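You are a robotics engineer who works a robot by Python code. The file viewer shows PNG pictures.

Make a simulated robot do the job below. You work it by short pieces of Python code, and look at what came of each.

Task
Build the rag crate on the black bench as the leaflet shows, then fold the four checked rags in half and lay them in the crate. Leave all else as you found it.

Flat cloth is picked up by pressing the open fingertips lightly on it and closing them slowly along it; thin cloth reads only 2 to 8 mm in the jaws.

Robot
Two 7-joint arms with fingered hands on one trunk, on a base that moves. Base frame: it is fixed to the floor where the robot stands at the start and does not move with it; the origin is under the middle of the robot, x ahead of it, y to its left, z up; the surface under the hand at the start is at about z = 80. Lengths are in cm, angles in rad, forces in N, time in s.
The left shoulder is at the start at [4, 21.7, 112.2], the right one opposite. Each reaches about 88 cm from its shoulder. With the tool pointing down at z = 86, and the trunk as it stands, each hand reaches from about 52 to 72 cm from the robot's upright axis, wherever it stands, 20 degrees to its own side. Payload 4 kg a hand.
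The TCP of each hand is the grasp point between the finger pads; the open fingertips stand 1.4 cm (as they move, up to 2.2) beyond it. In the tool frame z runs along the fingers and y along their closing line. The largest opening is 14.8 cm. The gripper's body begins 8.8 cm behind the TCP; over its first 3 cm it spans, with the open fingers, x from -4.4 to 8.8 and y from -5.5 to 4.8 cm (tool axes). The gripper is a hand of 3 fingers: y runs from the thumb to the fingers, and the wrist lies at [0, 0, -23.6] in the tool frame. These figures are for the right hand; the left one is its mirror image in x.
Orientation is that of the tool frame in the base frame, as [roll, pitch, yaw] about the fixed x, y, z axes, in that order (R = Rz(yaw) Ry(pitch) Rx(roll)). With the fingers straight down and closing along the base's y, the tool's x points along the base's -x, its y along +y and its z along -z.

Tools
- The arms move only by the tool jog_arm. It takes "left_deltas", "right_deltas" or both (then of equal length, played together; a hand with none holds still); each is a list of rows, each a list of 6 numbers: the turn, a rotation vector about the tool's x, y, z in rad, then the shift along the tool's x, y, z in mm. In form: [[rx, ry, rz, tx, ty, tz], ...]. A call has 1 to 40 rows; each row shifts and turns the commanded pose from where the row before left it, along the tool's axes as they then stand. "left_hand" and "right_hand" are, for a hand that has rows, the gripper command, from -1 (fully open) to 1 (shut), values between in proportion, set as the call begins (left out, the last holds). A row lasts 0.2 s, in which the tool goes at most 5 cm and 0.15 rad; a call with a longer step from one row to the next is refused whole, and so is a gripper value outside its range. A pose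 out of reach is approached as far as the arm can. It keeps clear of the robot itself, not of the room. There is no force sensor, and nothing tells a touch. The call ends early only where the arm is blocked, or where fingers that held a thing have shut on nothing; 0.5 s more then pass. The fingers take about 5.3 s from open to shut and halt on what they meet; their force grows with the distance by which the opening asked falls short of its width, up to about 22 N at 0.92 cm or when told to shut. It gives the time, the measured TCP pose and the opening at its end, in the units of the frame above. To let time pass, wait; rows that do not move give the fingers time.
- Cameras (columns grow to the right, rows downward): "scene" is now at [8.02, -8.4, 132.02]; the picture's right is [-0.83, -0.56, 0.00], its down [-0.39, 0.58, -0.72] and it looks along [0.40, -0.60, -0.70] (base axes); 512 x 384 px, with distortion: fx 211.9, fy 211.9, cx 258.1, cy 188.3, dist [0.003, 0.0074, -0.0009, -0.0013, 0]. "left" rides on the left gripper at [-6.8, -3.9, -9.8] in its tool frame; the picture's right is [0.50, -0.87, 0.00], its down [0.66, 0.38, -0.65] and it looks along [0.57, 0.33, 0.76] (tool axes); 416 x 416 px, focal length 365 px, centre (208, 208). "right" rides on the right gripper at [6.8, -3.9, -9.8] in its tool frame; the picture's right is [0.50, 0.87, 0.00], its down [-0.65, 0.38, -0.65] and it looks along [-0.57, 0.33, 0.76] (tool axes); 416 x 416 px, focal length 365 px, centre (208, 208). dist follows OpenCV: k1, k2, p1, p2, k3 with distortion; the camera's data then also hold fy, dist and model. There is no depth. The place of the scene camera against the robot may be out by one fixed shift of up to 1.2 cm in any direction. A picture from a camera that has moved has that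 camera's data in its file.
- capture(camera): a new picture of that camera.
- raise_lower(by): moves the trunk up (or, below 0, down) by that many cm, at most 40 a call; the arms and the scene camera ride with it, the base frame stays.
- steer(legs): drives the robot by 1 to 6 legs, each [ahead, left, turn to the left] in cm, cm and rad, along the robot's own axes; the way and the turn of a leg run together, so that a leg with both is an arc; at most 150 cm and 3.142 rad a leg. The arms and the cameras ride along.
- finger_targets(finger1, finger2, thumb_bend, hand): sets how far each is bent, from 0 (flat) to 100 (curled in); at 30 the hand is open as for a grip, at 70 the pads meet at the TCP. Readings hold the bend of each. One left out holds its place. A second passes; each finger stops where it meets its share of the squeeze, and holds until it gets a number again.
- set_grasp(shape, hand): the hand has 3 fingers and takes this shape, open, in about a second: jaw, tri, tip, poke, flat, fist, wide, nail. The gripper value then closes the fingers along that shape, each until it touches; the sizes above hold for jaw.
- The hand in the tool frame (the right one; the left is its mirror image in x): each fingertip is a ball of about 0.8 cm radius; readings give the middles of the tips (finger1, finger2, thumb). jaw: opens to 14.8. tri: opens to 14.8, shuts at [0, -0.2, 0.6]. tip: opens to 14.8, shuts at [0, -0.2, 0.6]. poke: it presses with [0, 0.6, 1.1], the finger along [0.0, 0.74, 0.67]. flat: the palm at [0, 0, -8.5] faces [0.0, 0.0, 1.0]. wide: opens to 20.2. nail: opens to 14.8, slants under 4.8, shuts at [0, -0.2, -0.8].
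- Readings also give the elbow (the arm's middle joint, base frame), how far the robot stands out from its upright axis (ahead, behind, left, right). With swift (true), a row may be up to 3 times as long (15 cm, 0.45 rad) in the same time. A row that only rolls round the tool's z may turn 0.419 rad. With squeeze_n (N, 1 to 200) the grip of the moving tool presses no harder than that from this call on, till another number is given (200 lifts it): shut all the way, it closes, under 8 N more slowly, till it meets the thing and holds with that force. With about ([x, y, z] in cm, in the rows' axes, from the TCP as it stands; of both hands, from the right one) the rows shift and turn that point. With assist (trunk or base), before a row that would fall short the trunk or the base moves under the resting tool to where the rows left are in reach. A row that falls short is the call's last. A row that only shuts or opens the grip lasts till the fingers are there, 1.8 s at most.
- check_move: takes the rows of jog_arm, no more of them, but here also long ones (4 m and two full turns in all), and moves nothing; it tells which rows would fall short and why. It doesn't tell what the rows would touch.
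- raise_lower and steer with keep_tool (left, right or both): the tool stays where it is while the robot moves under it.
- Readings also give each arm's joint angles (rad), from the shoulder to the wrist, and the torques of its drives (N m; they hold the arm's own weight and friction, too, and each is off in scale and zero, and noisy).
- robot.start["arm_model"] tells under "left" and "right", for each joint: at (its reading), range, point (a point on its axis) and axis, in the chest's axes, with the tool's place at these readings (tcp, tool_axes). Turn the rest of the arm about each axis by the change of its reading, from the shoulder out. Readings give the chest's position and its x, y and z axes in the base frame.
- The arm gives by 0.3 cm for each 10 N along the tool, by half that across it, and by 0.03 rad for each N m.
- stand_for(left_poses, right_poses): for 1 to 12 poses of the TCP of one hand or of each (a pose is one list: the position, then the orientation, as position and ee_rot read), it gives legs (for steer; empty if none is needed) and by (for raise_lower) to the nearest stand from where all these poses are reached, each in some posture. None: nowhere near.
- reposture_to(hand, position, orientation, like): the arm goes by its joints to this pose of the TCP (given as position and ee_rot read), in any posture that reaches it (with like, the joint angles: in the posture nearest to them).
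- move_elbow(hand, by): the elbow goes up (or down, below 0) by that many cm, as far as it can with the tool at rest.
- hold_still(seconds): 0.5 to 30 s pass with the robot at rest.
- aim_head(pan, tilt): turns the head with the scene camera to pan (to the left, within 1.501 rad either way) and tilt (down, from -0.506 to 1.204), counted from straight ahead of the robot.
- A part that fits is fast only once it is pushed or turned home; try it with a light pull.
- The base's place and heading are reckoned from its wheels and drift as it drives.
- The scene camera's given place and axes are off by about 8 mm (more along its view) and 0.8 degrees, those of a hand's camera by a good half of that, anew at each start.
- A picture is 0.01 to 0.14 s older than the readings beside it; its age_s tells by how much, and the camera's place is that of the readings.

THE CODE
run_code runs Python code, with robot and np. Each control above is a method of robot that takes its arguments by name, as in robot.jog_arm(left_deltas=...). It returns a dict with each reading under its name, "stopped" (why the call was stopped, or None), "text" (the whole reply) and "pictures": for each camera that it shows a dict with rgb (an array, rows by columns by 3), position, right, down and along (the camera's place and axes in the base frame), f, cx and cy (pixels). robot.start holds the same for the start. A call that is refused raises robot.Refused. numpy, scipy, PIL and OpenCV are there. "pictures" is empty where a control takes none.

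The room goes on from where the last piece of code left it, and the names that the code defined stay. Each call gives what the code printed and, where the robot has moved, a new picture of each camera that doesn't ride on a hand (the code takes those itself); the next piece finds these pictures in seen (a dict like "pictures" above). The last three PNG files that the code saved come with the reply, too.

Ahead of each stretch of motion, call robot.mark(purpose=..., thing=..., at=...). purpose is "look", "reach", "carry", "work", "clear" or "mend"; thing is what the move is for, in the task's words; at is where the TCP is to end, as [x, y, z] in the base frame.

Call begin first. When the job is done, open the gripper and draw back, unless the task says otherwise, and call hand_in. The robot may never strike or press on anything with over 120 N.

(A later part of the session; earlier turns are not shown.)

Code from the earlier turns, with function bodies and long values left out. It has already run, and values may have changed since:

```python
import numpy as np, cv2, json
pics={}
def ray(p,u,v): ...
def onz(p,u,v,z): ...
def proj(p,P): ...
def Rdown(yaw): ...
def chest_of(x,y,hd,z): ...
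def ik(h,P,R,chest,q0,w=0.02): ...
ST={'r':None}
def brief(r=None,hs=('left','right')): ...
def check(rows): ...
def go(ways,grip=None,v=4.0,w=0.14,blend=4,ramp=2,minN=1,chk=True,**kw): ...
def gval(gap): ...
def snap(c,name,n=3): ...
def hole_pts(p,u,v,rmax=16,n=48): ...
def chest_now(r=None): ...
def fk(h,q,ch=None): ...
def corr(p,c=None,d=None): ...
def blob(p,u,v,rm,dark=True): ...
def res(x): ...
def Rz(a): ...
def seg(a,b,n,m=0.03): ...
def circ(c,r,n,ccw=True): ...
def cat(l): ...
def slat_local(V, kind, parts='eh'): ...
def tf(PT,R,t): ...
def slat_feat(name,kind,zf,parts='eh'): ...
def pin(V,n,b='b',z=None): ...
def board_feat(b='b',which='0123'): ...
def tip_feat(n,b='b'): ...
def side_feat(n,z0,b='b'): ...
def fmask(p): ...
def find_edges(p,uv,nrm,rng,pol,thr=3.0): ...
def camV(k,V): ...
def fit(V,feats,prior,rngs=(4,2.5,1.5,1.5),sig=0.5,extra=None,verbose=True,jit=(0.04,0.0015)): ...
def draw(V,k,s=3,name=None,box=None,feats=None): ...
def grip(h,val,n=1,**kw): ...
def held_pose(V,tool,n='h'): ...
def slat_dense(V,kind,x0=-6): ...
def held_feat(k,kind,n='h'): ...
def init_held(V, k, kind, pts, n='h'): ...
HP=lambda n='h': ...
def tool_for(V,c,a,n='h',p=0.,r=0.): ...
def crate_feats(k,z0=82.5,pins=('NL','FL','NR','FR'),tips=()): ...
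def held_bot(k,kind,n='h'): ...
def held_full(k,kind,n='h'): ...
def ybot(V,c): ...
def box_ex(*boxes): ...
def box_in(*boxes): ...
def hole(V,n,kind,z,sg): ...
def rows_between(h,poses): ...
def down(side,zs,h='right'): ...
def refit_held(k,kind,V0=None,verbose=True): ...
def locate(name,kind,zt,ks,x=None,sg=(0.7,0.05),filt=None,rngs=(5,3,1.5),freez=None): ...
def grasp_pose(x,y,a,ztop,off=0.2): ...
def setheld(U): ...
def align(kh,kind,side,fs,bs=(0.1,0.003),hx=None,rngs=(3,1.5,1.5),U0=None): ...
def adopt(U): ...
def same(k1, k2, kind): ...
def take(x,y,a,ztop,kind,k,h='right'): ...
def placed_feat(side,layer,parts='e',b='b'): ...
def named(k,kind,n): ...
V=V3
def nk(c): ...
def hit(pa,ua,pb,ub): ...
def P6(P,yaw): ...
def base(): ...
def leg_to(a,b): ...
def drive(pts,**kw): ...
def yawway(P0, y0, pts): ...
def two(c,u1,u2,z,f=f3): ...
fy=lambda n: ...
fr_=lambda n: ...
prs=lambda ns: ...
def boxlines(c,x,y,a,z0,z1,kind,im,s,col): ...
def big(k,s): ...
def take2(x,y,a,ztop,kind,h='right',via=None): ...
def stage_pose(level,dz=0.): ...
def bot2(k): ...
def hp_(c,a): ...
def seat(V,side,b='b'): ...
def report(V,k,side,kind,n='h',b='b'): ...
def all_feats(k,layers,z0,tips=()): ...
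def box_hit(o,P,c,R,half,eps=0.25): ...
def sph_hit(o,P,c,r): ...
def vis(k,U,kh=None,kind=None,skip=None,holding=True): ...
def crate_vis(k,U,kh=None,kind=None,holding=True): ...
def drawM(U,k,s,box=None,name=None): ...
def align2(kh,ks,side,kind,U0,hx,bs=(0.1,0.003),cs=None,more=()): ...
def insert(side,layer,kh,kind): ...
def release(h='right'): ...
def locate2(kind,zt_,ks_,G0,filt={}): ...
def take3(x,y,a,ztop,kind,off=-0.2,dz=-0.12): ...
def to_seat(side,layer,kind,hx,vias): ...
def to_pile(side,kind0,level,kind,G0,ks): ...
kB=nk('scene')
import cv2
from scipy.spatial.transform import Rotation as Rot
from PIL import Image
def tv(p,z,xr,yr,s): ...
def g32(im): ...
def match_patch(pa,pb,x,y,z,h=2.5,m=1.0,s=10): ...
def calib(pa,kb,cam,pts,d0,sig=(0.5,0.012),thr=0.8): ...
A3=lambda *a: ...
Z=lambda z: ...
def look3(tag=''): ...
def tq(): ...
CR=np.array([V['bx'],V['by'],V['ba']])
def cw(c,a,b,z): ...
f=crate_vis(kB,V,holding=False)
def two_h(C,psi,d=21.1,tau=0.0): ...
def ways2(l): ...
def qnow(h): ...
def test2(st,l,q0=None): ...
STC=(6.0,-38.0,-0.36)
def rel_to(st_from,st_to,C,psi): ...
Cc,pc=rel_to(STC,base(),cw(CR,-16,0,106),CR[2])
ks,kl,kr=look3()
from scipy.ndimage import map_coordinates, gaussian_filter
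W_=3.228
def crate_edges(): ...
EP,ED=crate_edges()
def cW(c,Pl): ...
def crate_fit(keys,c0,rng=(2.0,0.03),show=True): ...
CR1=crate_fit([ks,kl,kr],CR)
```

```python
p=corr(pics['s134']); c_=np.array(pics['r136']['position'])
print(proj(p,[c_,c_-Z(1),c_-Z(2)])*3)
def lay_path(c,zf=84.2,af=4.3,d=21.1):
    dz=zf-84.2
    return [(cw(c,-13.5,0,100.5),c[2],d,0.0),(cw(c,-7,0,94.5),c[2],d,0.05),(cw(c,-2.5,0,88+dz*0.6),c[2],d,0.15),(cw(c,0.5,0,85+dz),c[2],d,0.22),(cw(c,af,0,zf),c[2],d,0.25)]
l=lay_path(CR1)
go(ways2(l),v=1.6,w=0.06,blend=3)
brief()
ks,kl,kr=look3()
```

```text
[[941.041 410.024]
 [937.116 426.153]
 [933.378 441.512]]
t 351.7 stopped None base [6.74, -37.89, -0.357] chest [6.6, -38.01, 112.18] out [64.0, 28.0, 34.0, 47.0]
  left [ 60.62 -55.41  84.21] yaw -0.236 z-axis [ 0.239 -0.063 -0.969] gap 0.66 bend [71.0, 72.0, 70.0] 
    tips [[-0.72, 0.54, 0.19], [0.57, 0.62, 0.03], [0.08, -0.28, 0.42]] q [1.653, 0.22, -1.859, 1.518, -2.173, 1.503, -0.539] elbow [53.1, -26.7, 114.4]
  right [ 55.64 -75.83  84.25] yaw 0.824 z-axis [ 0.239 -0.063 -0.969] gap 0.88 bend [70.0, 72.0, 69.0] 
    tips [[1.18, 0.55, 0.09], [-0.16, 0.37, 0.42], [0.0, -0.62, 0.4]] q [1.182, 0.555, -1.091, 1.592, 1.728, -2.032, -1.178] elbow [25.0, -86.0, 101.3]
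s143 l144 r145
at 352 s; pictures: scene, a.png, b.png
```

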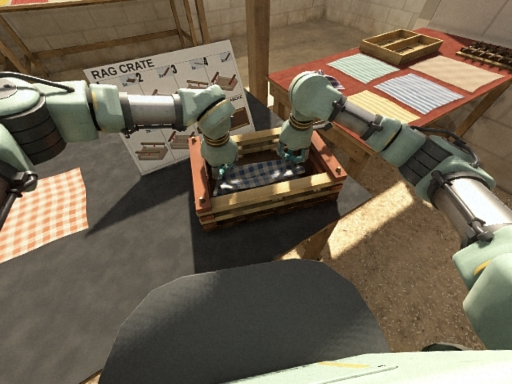

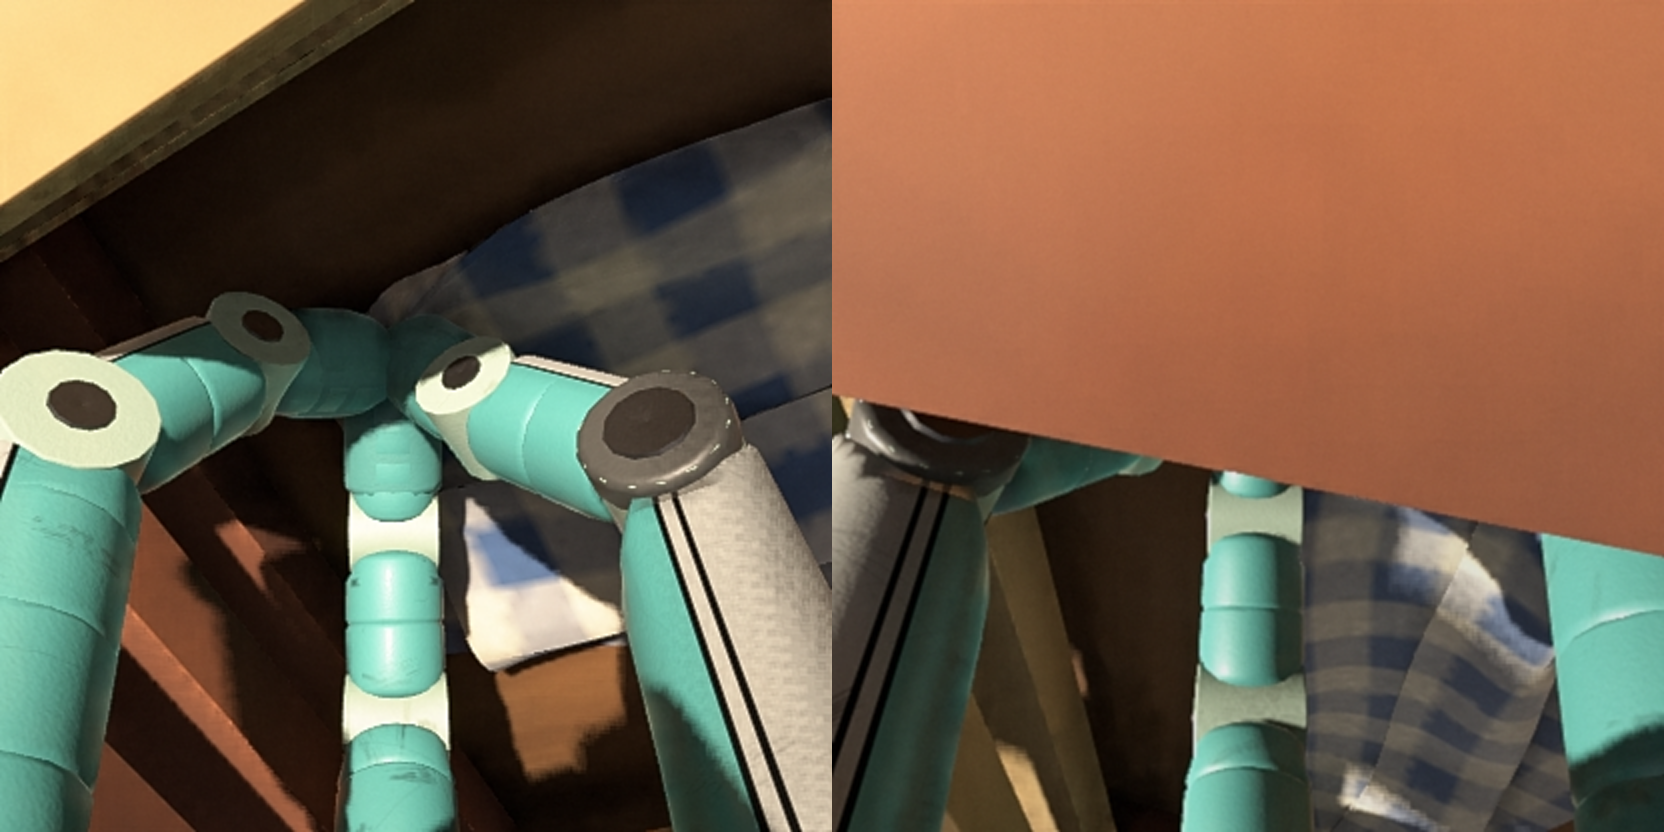

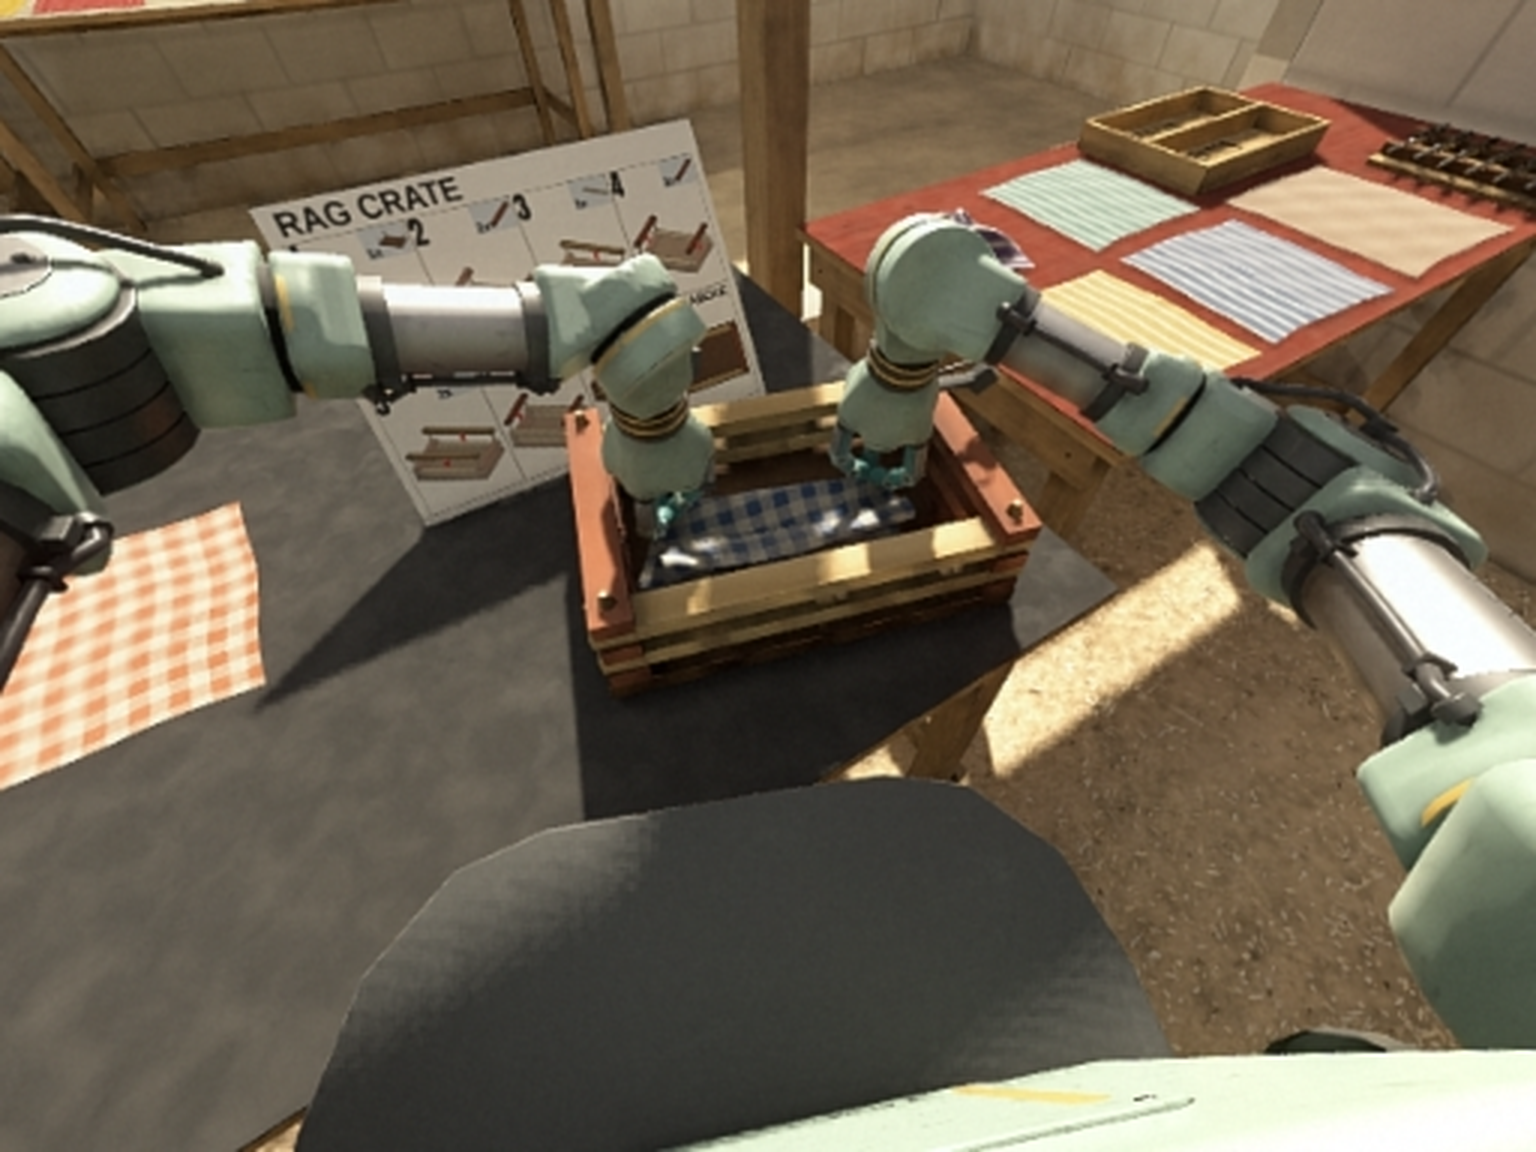

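```python
def gam(im,g=0.55): return (255*(np.clip(im,0,255)/255.)**g).astype(np.uint8)
def crate_top(k,c,z,s=24,ar=(-13,13),br=(-19,19)):
    p=corr(pics[k]); a=np.arange(ar[1],ar[0],-1/s); b=np.arange(br[1],br[0],-1/s); B,A=np.meshgrid(b,a)
    Pw=cW(c,np.stack([A.ravel(),B.ravel(),np.full(A.size,z)],1)); uv=proj(p,Pw).reshape(A.shape+(2,)).astype(np.float32)
    behind=((Pw-np.array(p['position']))@np.array(p['along'])<1).reshape(A.shape); uv[behind]=-10
    im=gam(cv2.remap(np.ascontiguousarray(p['rgb']),uv[...,0],uv[...,1],cv2.INTER_CUBIC)); ov=im.copy()
    for x in range(-10,11,5): cv2.line(ov,(0,int((ar[1]-x)*s)),(im.shape[1],int((ar[1]-x)*s)),(0,255,255),1); cv2.putText(im,str(x),(2,int((ar[1]-x)*s)),0,0.5,(255,255,0),1)
    for y in range(-15,16,5): cv2.line(ov,(int((br[1]-y)*s),0),(int((br[1]-y)*s),im.shape[0]),(0,255,255),1); cv2.putText(im,str(y),(int((br[1]-y)*s),14),0,0.5,(255,255,0),1)
    return cv2.addWeighted(im,0.75,ov,0.25,0)
def zoom(k,box,s,g=0.55): return gam(cv2.resize(np.ascontiguousarray(pics[k]['rgb'][box[1]:box[3],box[0]:box[2]]),None,fx=s,fy=s,interpolation=cv2.INTER_CUBIC),g)
Image.fromarray(np.hstack([zoom(k,(0,0,416,416),2) for k in (kl,kr)])).save('a.png')
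Image.fromarray(zoom(ks,(185,125,355,225),8)).save('b.png')
Image.fromarray(np.hstack([crate_top(k,CR1,82.4) for k in (ks,kl)])).save('c.png')
```

```text
at 352 s; pictures: a.png, b.png, c.png
```

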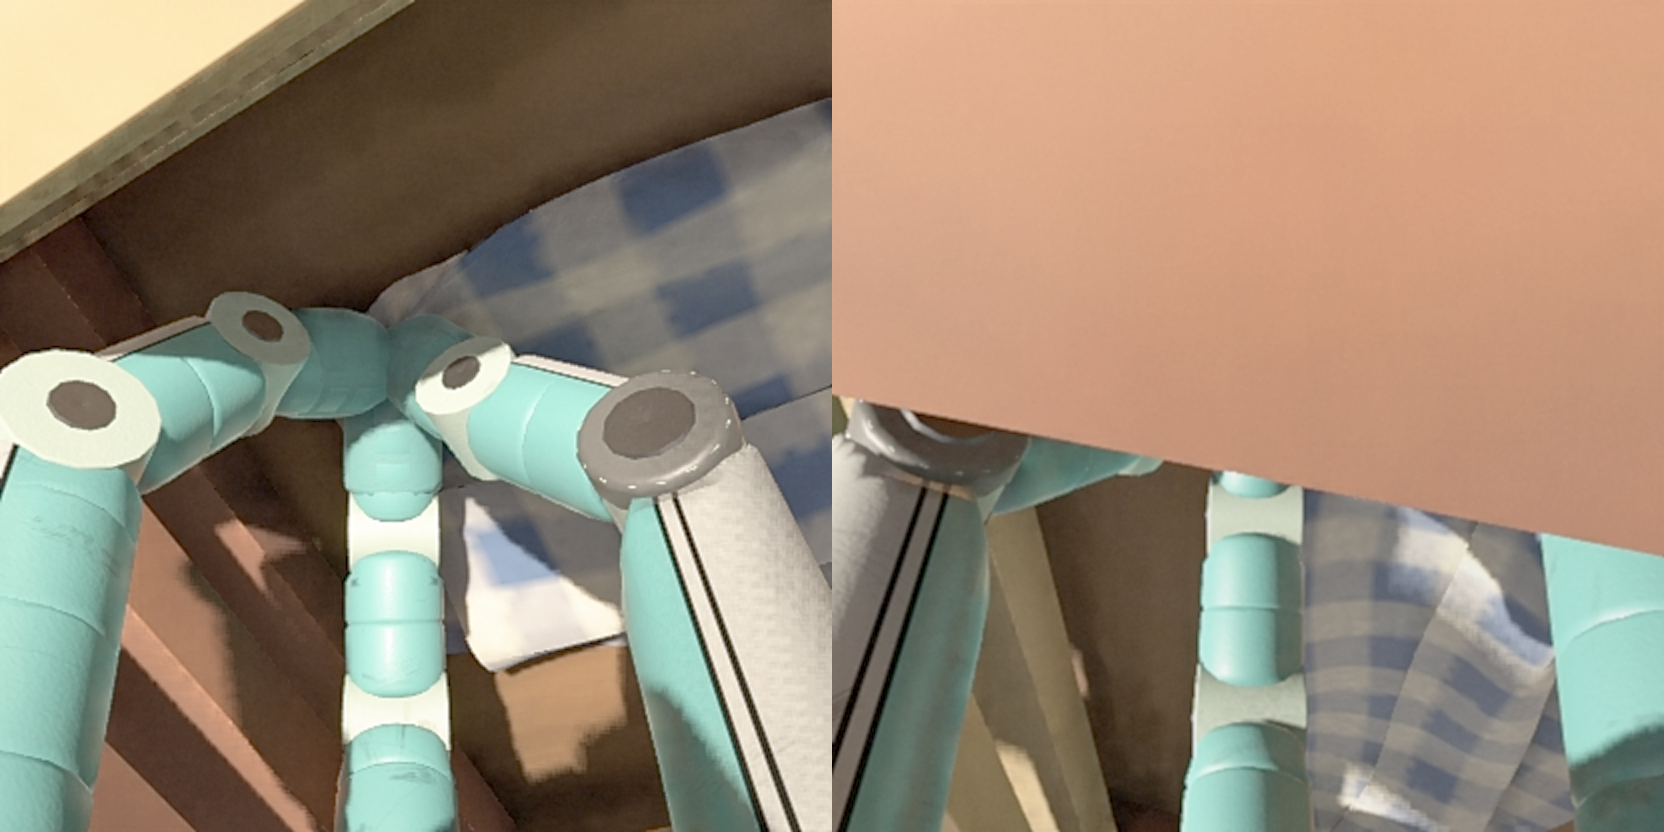

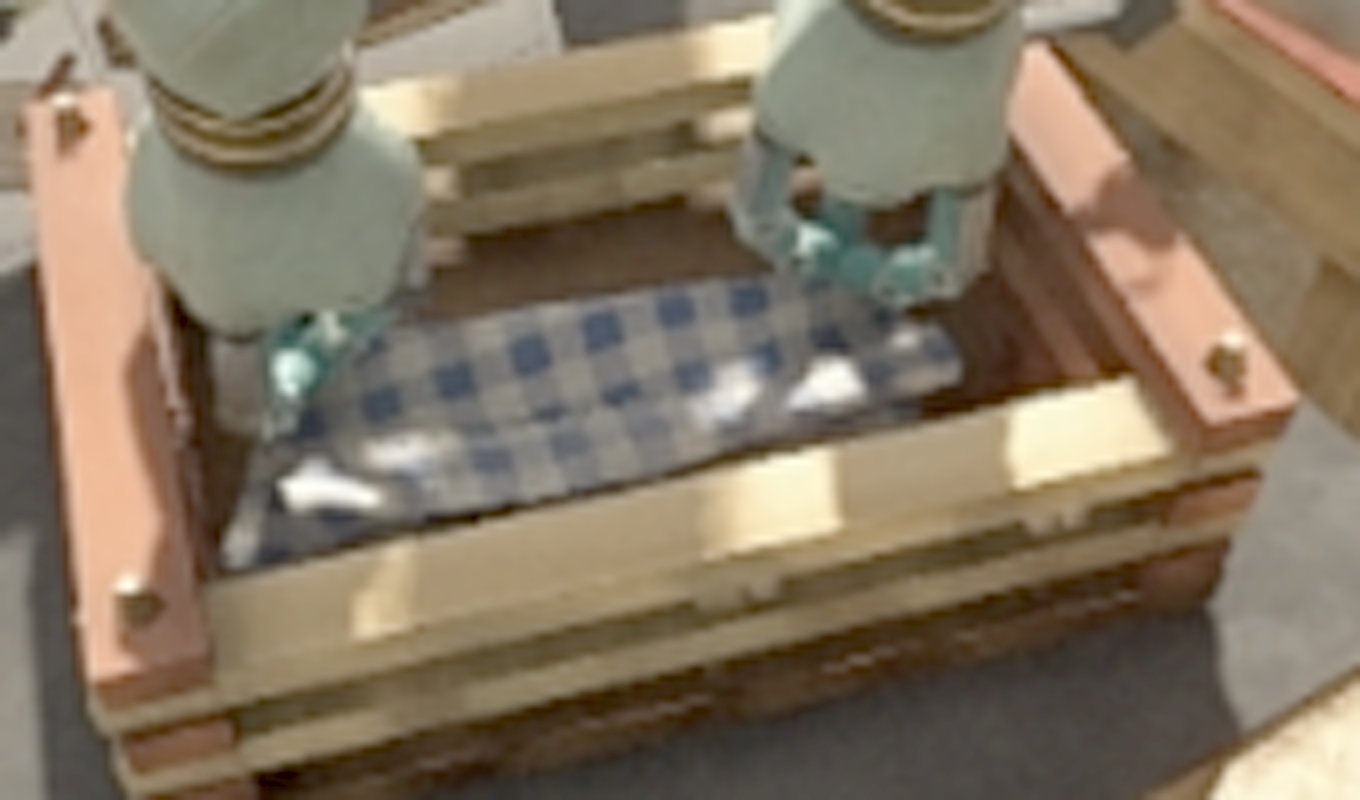

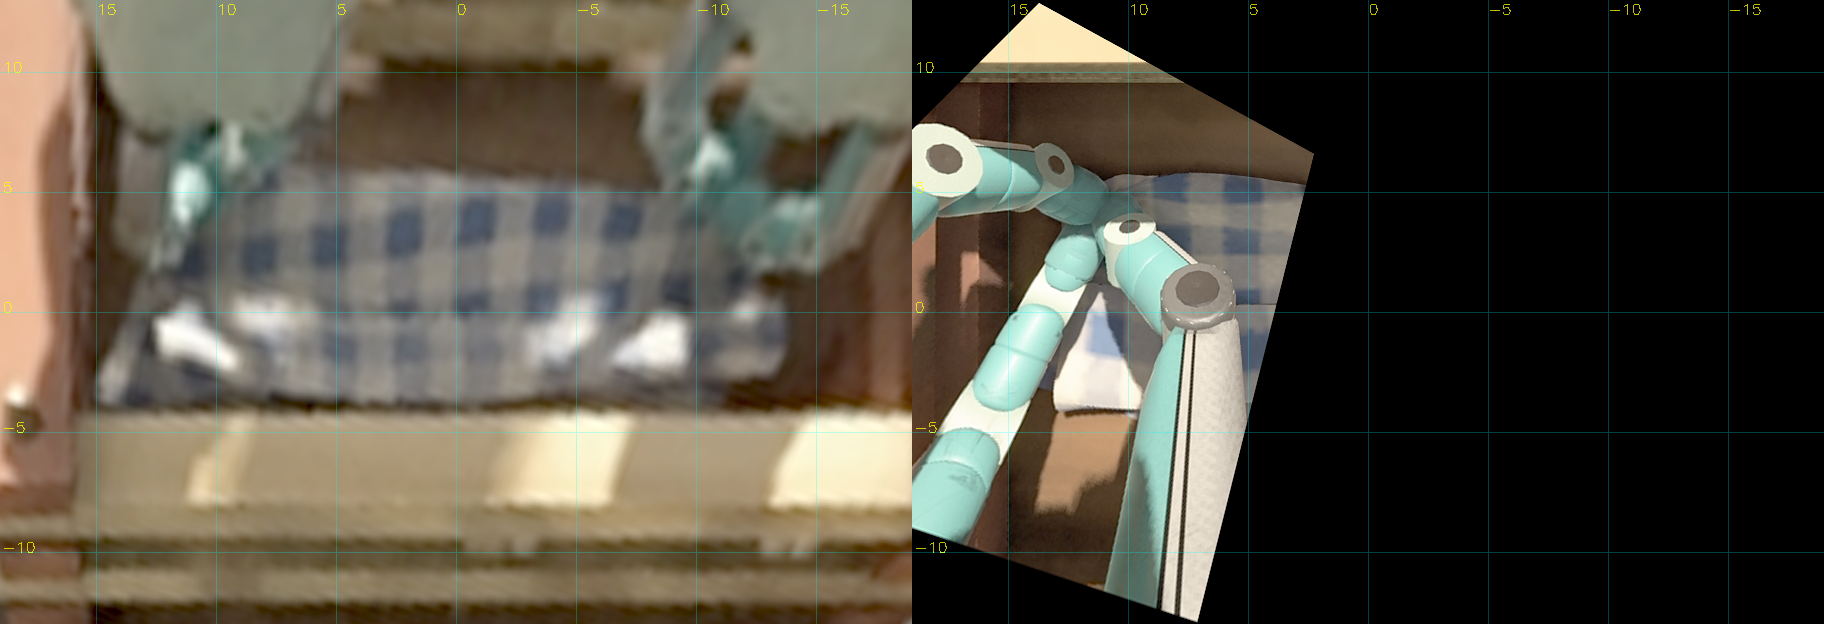

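```python
def tri2(obs):
    A=np.zeros((3,3));b=np.zeros(3);L=[]
    for k,u,v in obs:
        p=corr(pics[k]); d=np.array(ray(p,u,v)).ravel(); o=np.array(p['position']); M=np.eye(3)-np.outer(d,d); A+=M; b+=M@o; L.append((o,M))
    X=np.linalg.solve(A,b); return X,max(np.linalg.norm(M@(X-o)) for o,M in L)
def toC(c,X): return Rot.from_euler('z',-c[2]).as_matrix()@(np.array(X)-A3(c[0],c[1],0))
for nm,o in {'farR':[('r142',222.3,41),('s140',353.7,184)],'nearR':[('r142',295,18),('s140',353.7,184)],'farR2':[('r142',222.3,41),('s140',333,182.5)],'farL':[('l141',138,76.3),('s140',214,201.3)]}.items():
    X,e=tri2(o); print(nm,toC(CR1,X).round(2),round(e,2))
print(toC(CR1,A3(40.95,-50.74,105.9)),toC(CR1,A3(35.99,-71.24,105.94)))
Image.fromarray(zoom('s140',(200,130,370,230),9,0.7)).save('a.png')
```

```text
farR [-18.11 -13.61  96.09] 1.76
nearR [-20.08 -13.91  96.68] 0.03
farR2 [-16.71 -11.95  93.92] 0.05
farL [-14.37  14.27  93.88] 0.06
[-15.866  10.507 105.9  ] [-15.818 -10.584 105.94 ]
at 352 s; pictures: a.png
```

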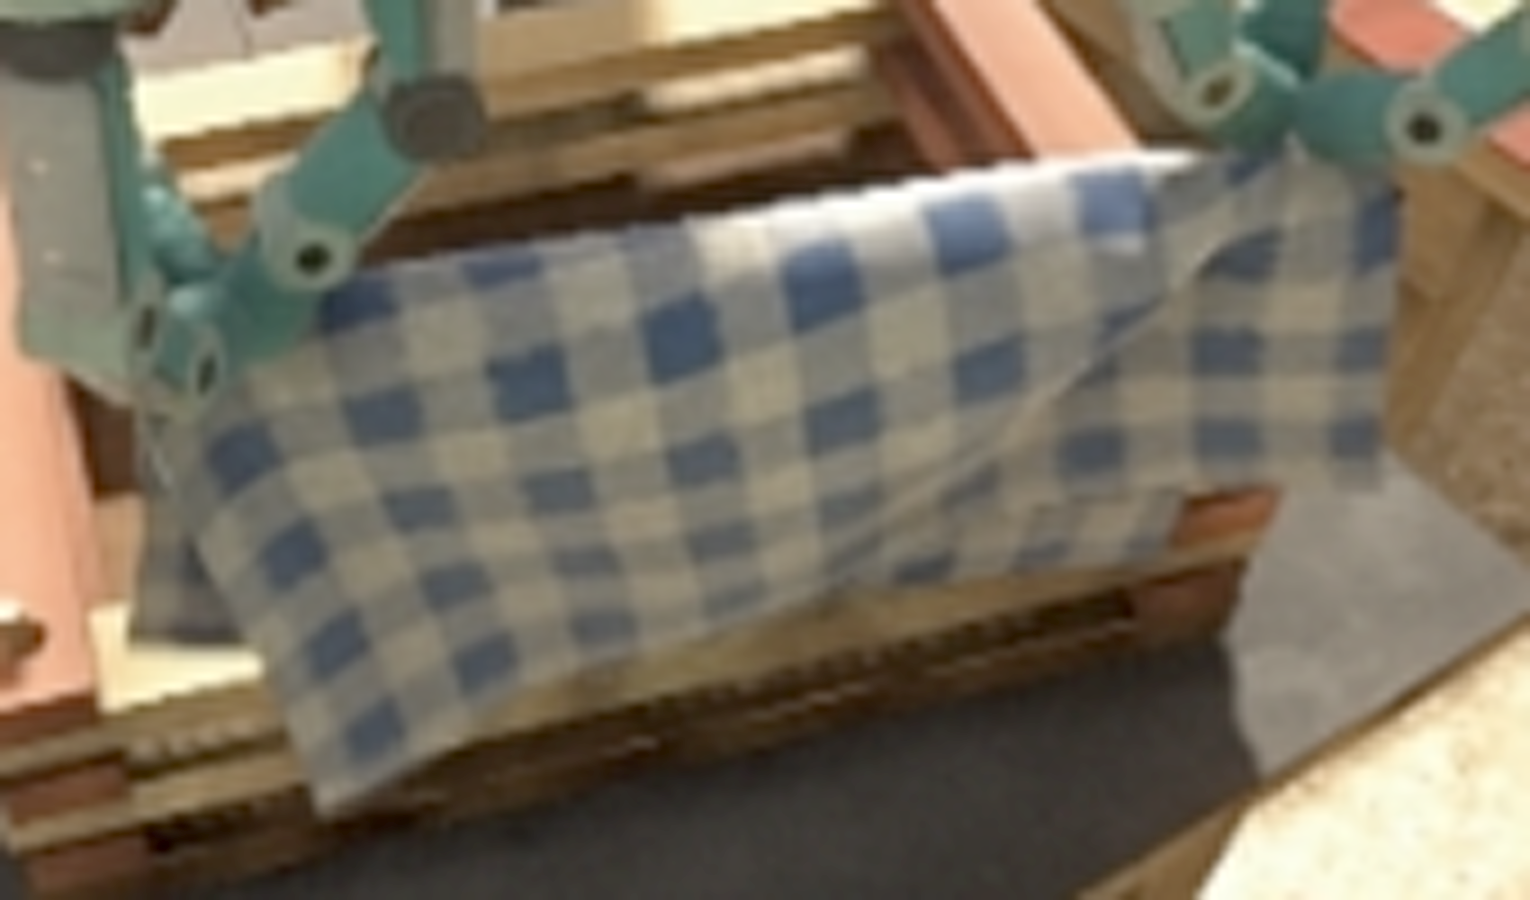

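```python
c=CR1
robot.mark(purpose="mend", thing="blue checked rag", at=[float(x) for x in two_h(cw(c,-8.5,0,96),c[2])[1][0]])
go(ways2([(cw(c,0,0,92.5),c[2],21.1,0.15),(cw(c,-4.5,0,96.5),c[2],21.1,0.05),(cw(c,-8.5,0,96),c[2],21.1,0.0)]),v=1.8,w=0.06,blend=3)
brief()
def look4(box=(185,110,365,225)):
    ks,kl,kr=nk('scene'),nk('left'),nk('right')
    Image.fromarray(np.hstack([zoom(k,(0,0,416,416),2,0.6) for k in (kl,kr)])).save('a.png')
    Image.fromarray(zoom(ks,box,8,0.6)).save('b.png'); print(ks,kl,kr); return ks,kl,kr
ks,kl,kr=look4()
```

```text
t 354.8 stopped None base [6.74, -37.89, -0.357] chest [6.53, -38.03, 112.2] out [54.0, 28.0, 34.0, 51.0]
  left [ 48.12 -52.48  95.94] yaw -0.245 z-axis [ 0.005  0.006 -1.   ] gap 0.42 bend [71.0, 72.0, 70.0] 
    tips [[-0.72, 0.54, 0.19], [0.55, 0.51, 0.1], [-0.01, -0.22, 0.49]] q [1.847, 0.262, -1.689, 1.78, -1.881, 1.784, -0.524] elbow [52.3, -24.8, 121.7]
  right [ 43.05 -73.03  95.95] yaw 0.807 z-axis [ 0.004  0.006 -1.   ] gap 0.88 bend [70.0, 72.0, 69.0] 
    tips [[1.18, 0.55, 0.09], [-0.16, 0.37, 0.42], [0.0, -0.62, 0.4]] q [1.599, 0.735, -1.36, 1.892, 2.45, -2.22, -0.777] elbow [21.7, -90.5, 113.7]
s146 l147 r148
at 355 s; pictures: scene, a.png, b.png
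```

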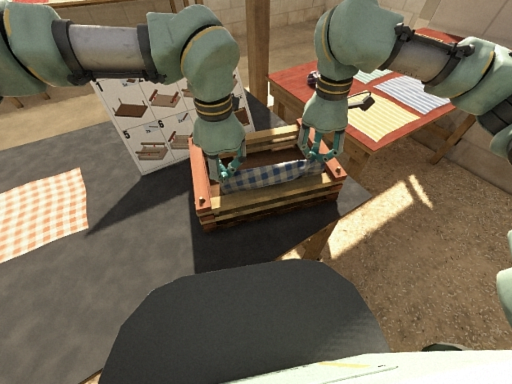

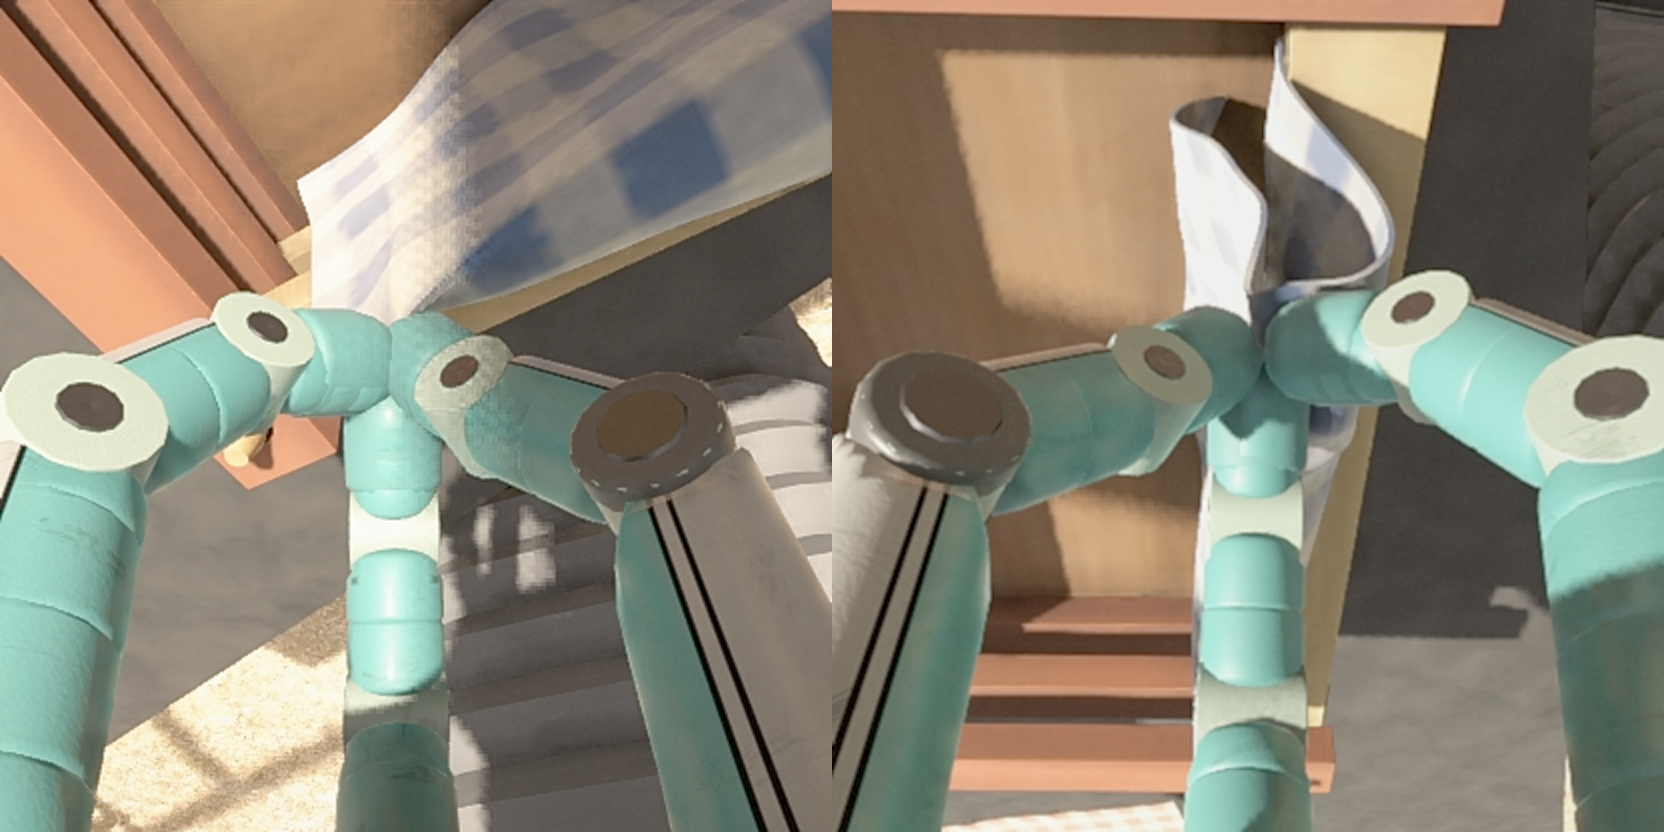

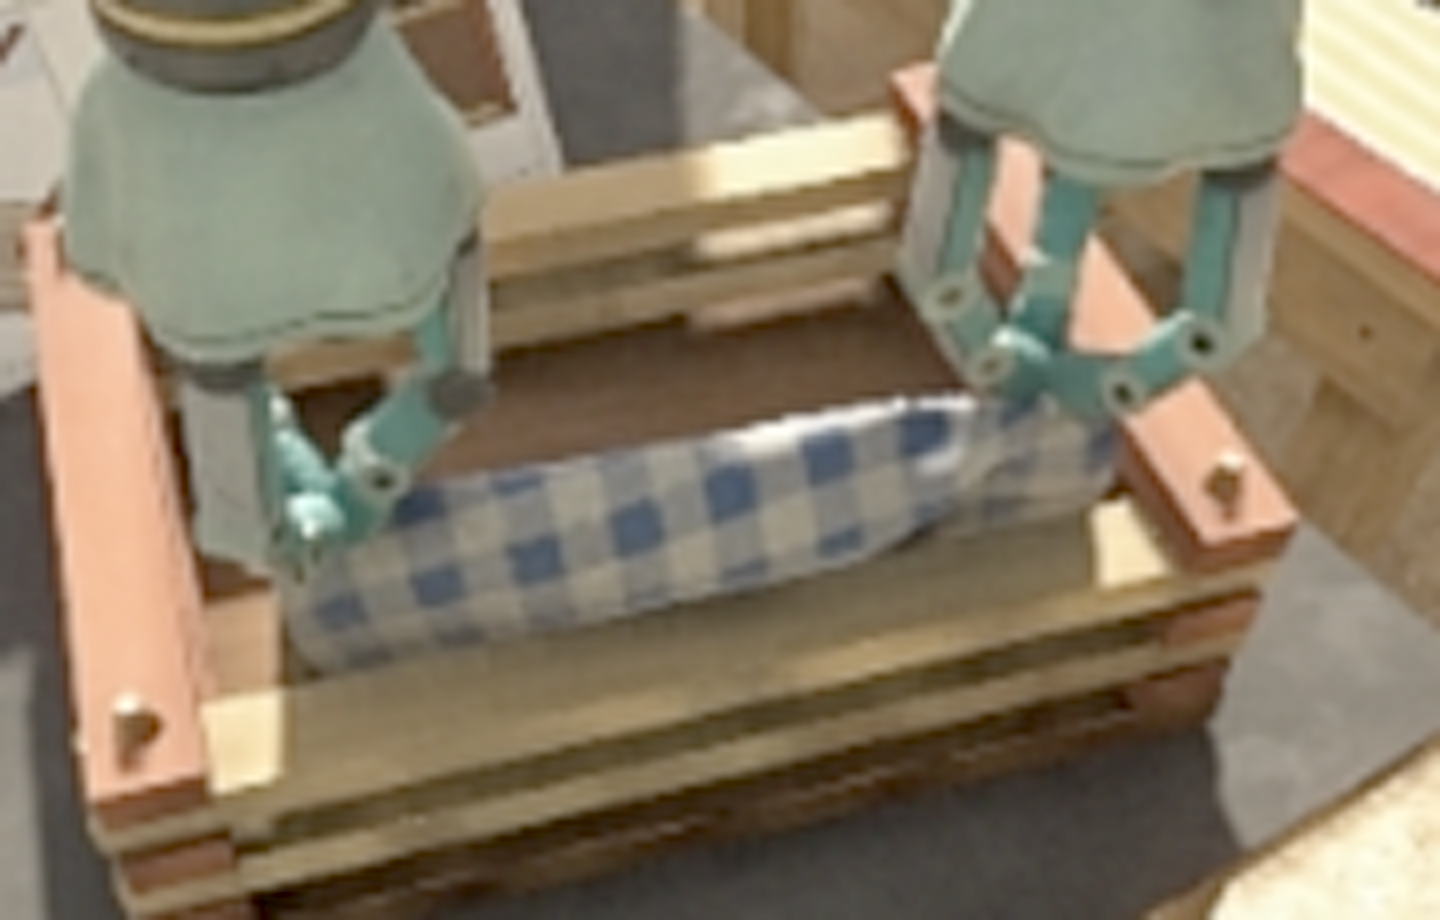

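```python
def arc_path(c,dz=0.0,d=21.1,af=5.6):
    pts=[(-7.4,94.1,0.0),(-4.5,93.0,0.08),(-1,91,0.2),(2,88.2,0.32),(4.3,85.8,0.42),(af,84.5,0.45)]
    return [(cw(c,a,0,z+dz),c[2],d,t) for a,z,t in pts]
robot.mark(purpose="carry", thing="blue checked rag", at=[float(x) for x in two_h(cw(c,5.6,0,84.5),c[2])[1][0]])
go(ways2(arc_path(c)),v=1.1,w=0.05,blend=2)
brief()
ks,kl,kr=look4()
Image.fromarray(np.hstack([crate_top(k,c,82.4) for k in (ks,kl)])).save('c.png')
```

```text
t 359.5 stopped None base [6.74, -37.89, -0.357] chest [6.58, -38.02, 112.09] out [64.0, 28.0, 34.0, 48.0]
  left [ 61.78 -55.78  84.52] yaw -0.234 z-axis [ 0.419 -0.105 -0.902] gap 0.42 bend [71.0, 72.0, 70.0] 
    tips [[-0.72, 0.54, 0.19], [0.44, 0.55, 0.08], [-0.01, -0.22, 0.49]] q [1.669, 0.223, -1.911, 1.642, -2.4, 1.482, -0.335] elbow [53.1, -26.49, 114.7]
  right [ 56.86 -76.36  84.49] yaw 0.856 z-axis [ 0.423 -0.106 -0.9  ] gap 0.88 bend [70.0, 72.0, 70.0] 
    tips [[1.18, 0.55, 0.09], [-0.16, 0.37, 0.42], [0.0, -0.62, 0.4]] q [1.087, 0.595, -1.023, 1.73, 1.473, -1.899, -1.211] elbow [22.8, -86.7, 98.8]
s149 l150 r151
at 360 s; pictures: scene, a.png, b.png, c.png
```

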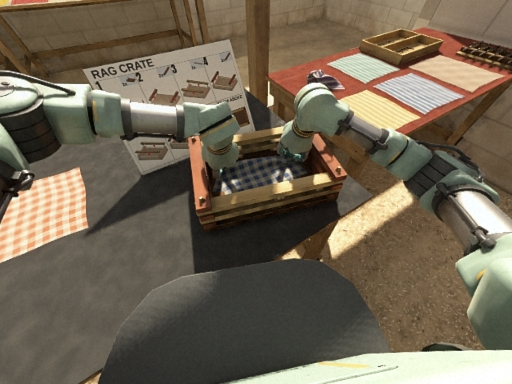

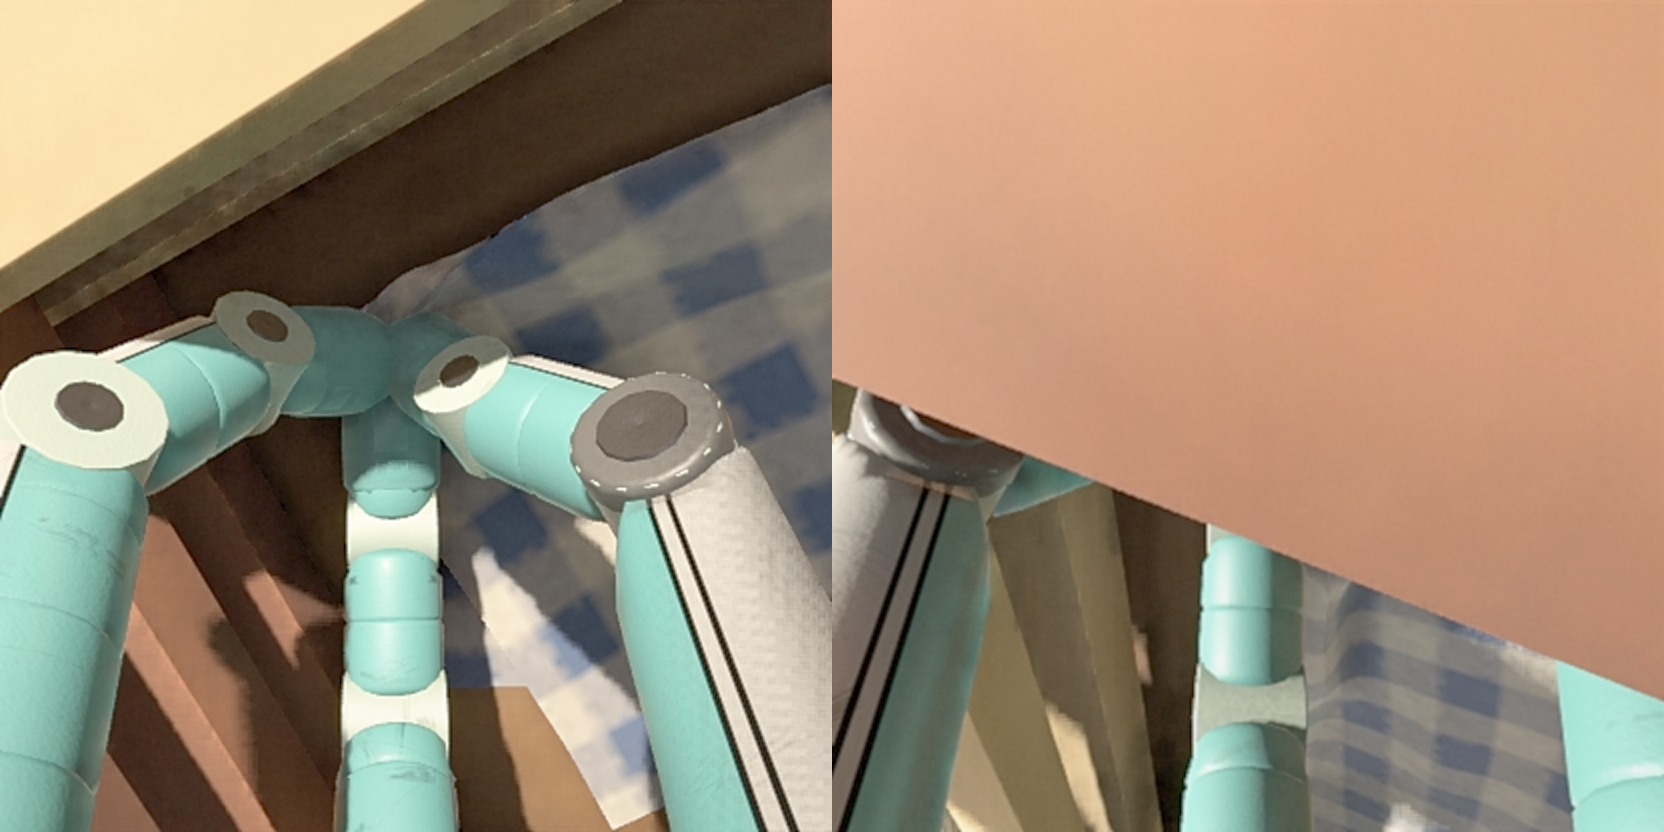

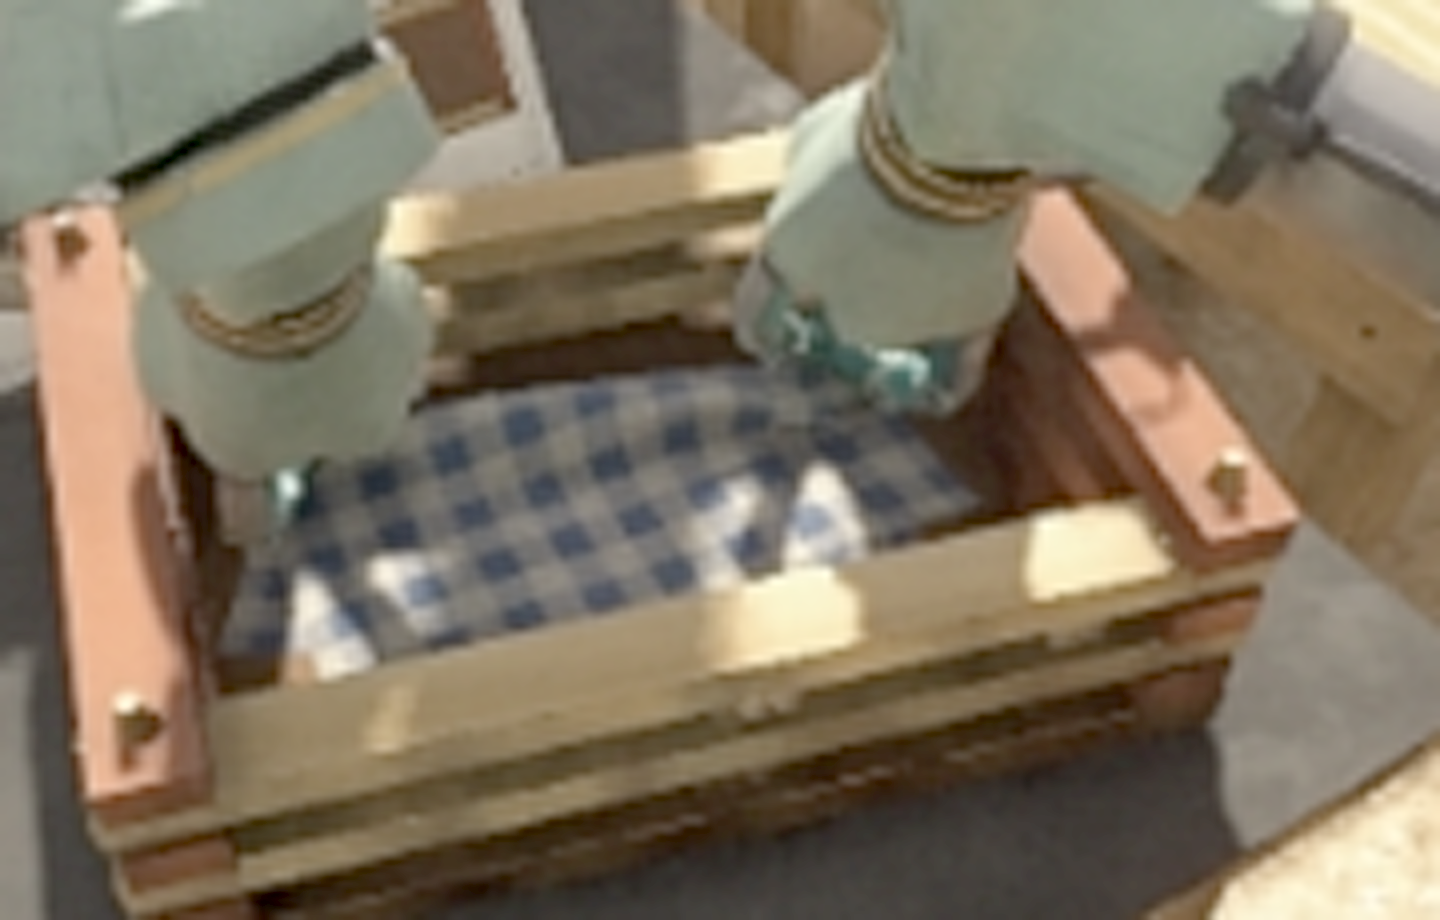

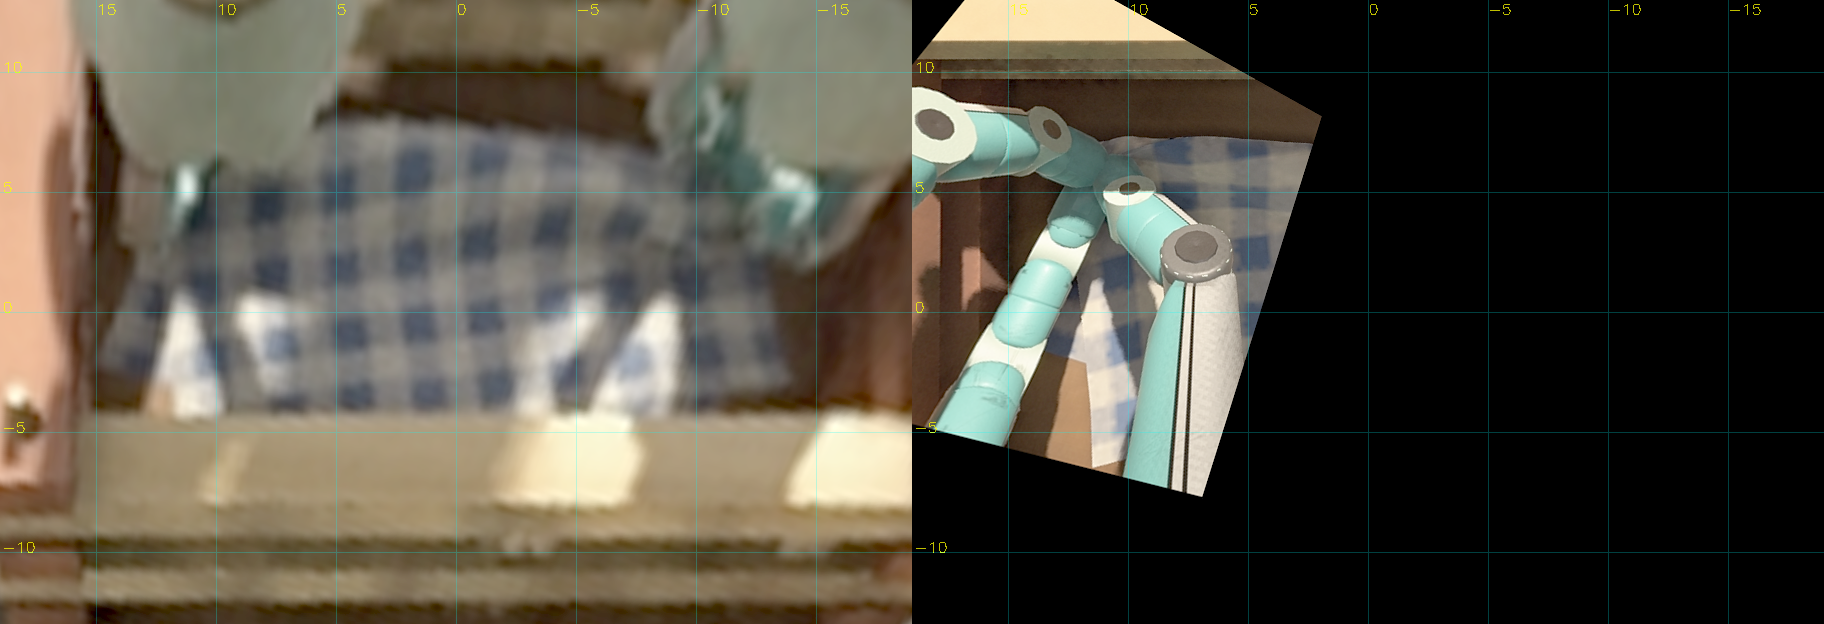

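```python
for k,pp,z in (('l147',[(298,182),(360,138),(420,75),(450,42),(490,0)],84),('r148',[(1225-832,98),(1172-832,120)],84),('r148',[(1280-832,40)],86.5),('l150',[(448,687),(528,687),(612,829),(665,808),(440,555)],82.3),('l141',[(276,153),(400,103),(520,25),(560,0)],93.9)):
    print(k,[toC(c,onz(corr(pics[k]),u/2,v/2,z)).round(1) for u,v in pp])
Image.fromarray(zoom('l150',(190,220,416,416),6,0.5)).save('a.png')
Image.fromarray(np.hstack([zoom('l129',(100,60,316,276),4,0.9),zoom('r130',(100,60,316,276),4,0.7)])).save('b.png')
Image.fromarray(zoom('s128',(145,175,285,280),10,0.8)).save('c.png')
```

```text
l147 [array([-8. , 14.1, 84. ]), array([-7.8, 11.7, 84. ]), array([-7.2,  9.3, 84. ]), array([-6.8,  8.2, 84. ]), array([-6.5,  6.8, 84. ])]
r148 [array([ -8. , -11.7,  84. ]), array([ -6.4, -11. ,  84. ])]
r148 [array([ -9.4, -13.8,  86.5])]
l150 [array([-1.7, 13.6, 82.3]), array([-2.2, 11.8, 82.3]), array([-6.6, 11.5, 82.3]), array([-6.3, 10.1, 82.3]), array([ 1.5, 12.2, 82.3])]
l141 [array([-14.4,  14.3,  93.9]), array([-14.9,  10.3,  93.9]), array([-14.8,   6.5,  93.9]), array([-14.8,   5.3,  93.9])]
at 360 s; pictures: a.png, b.png, c.png
```

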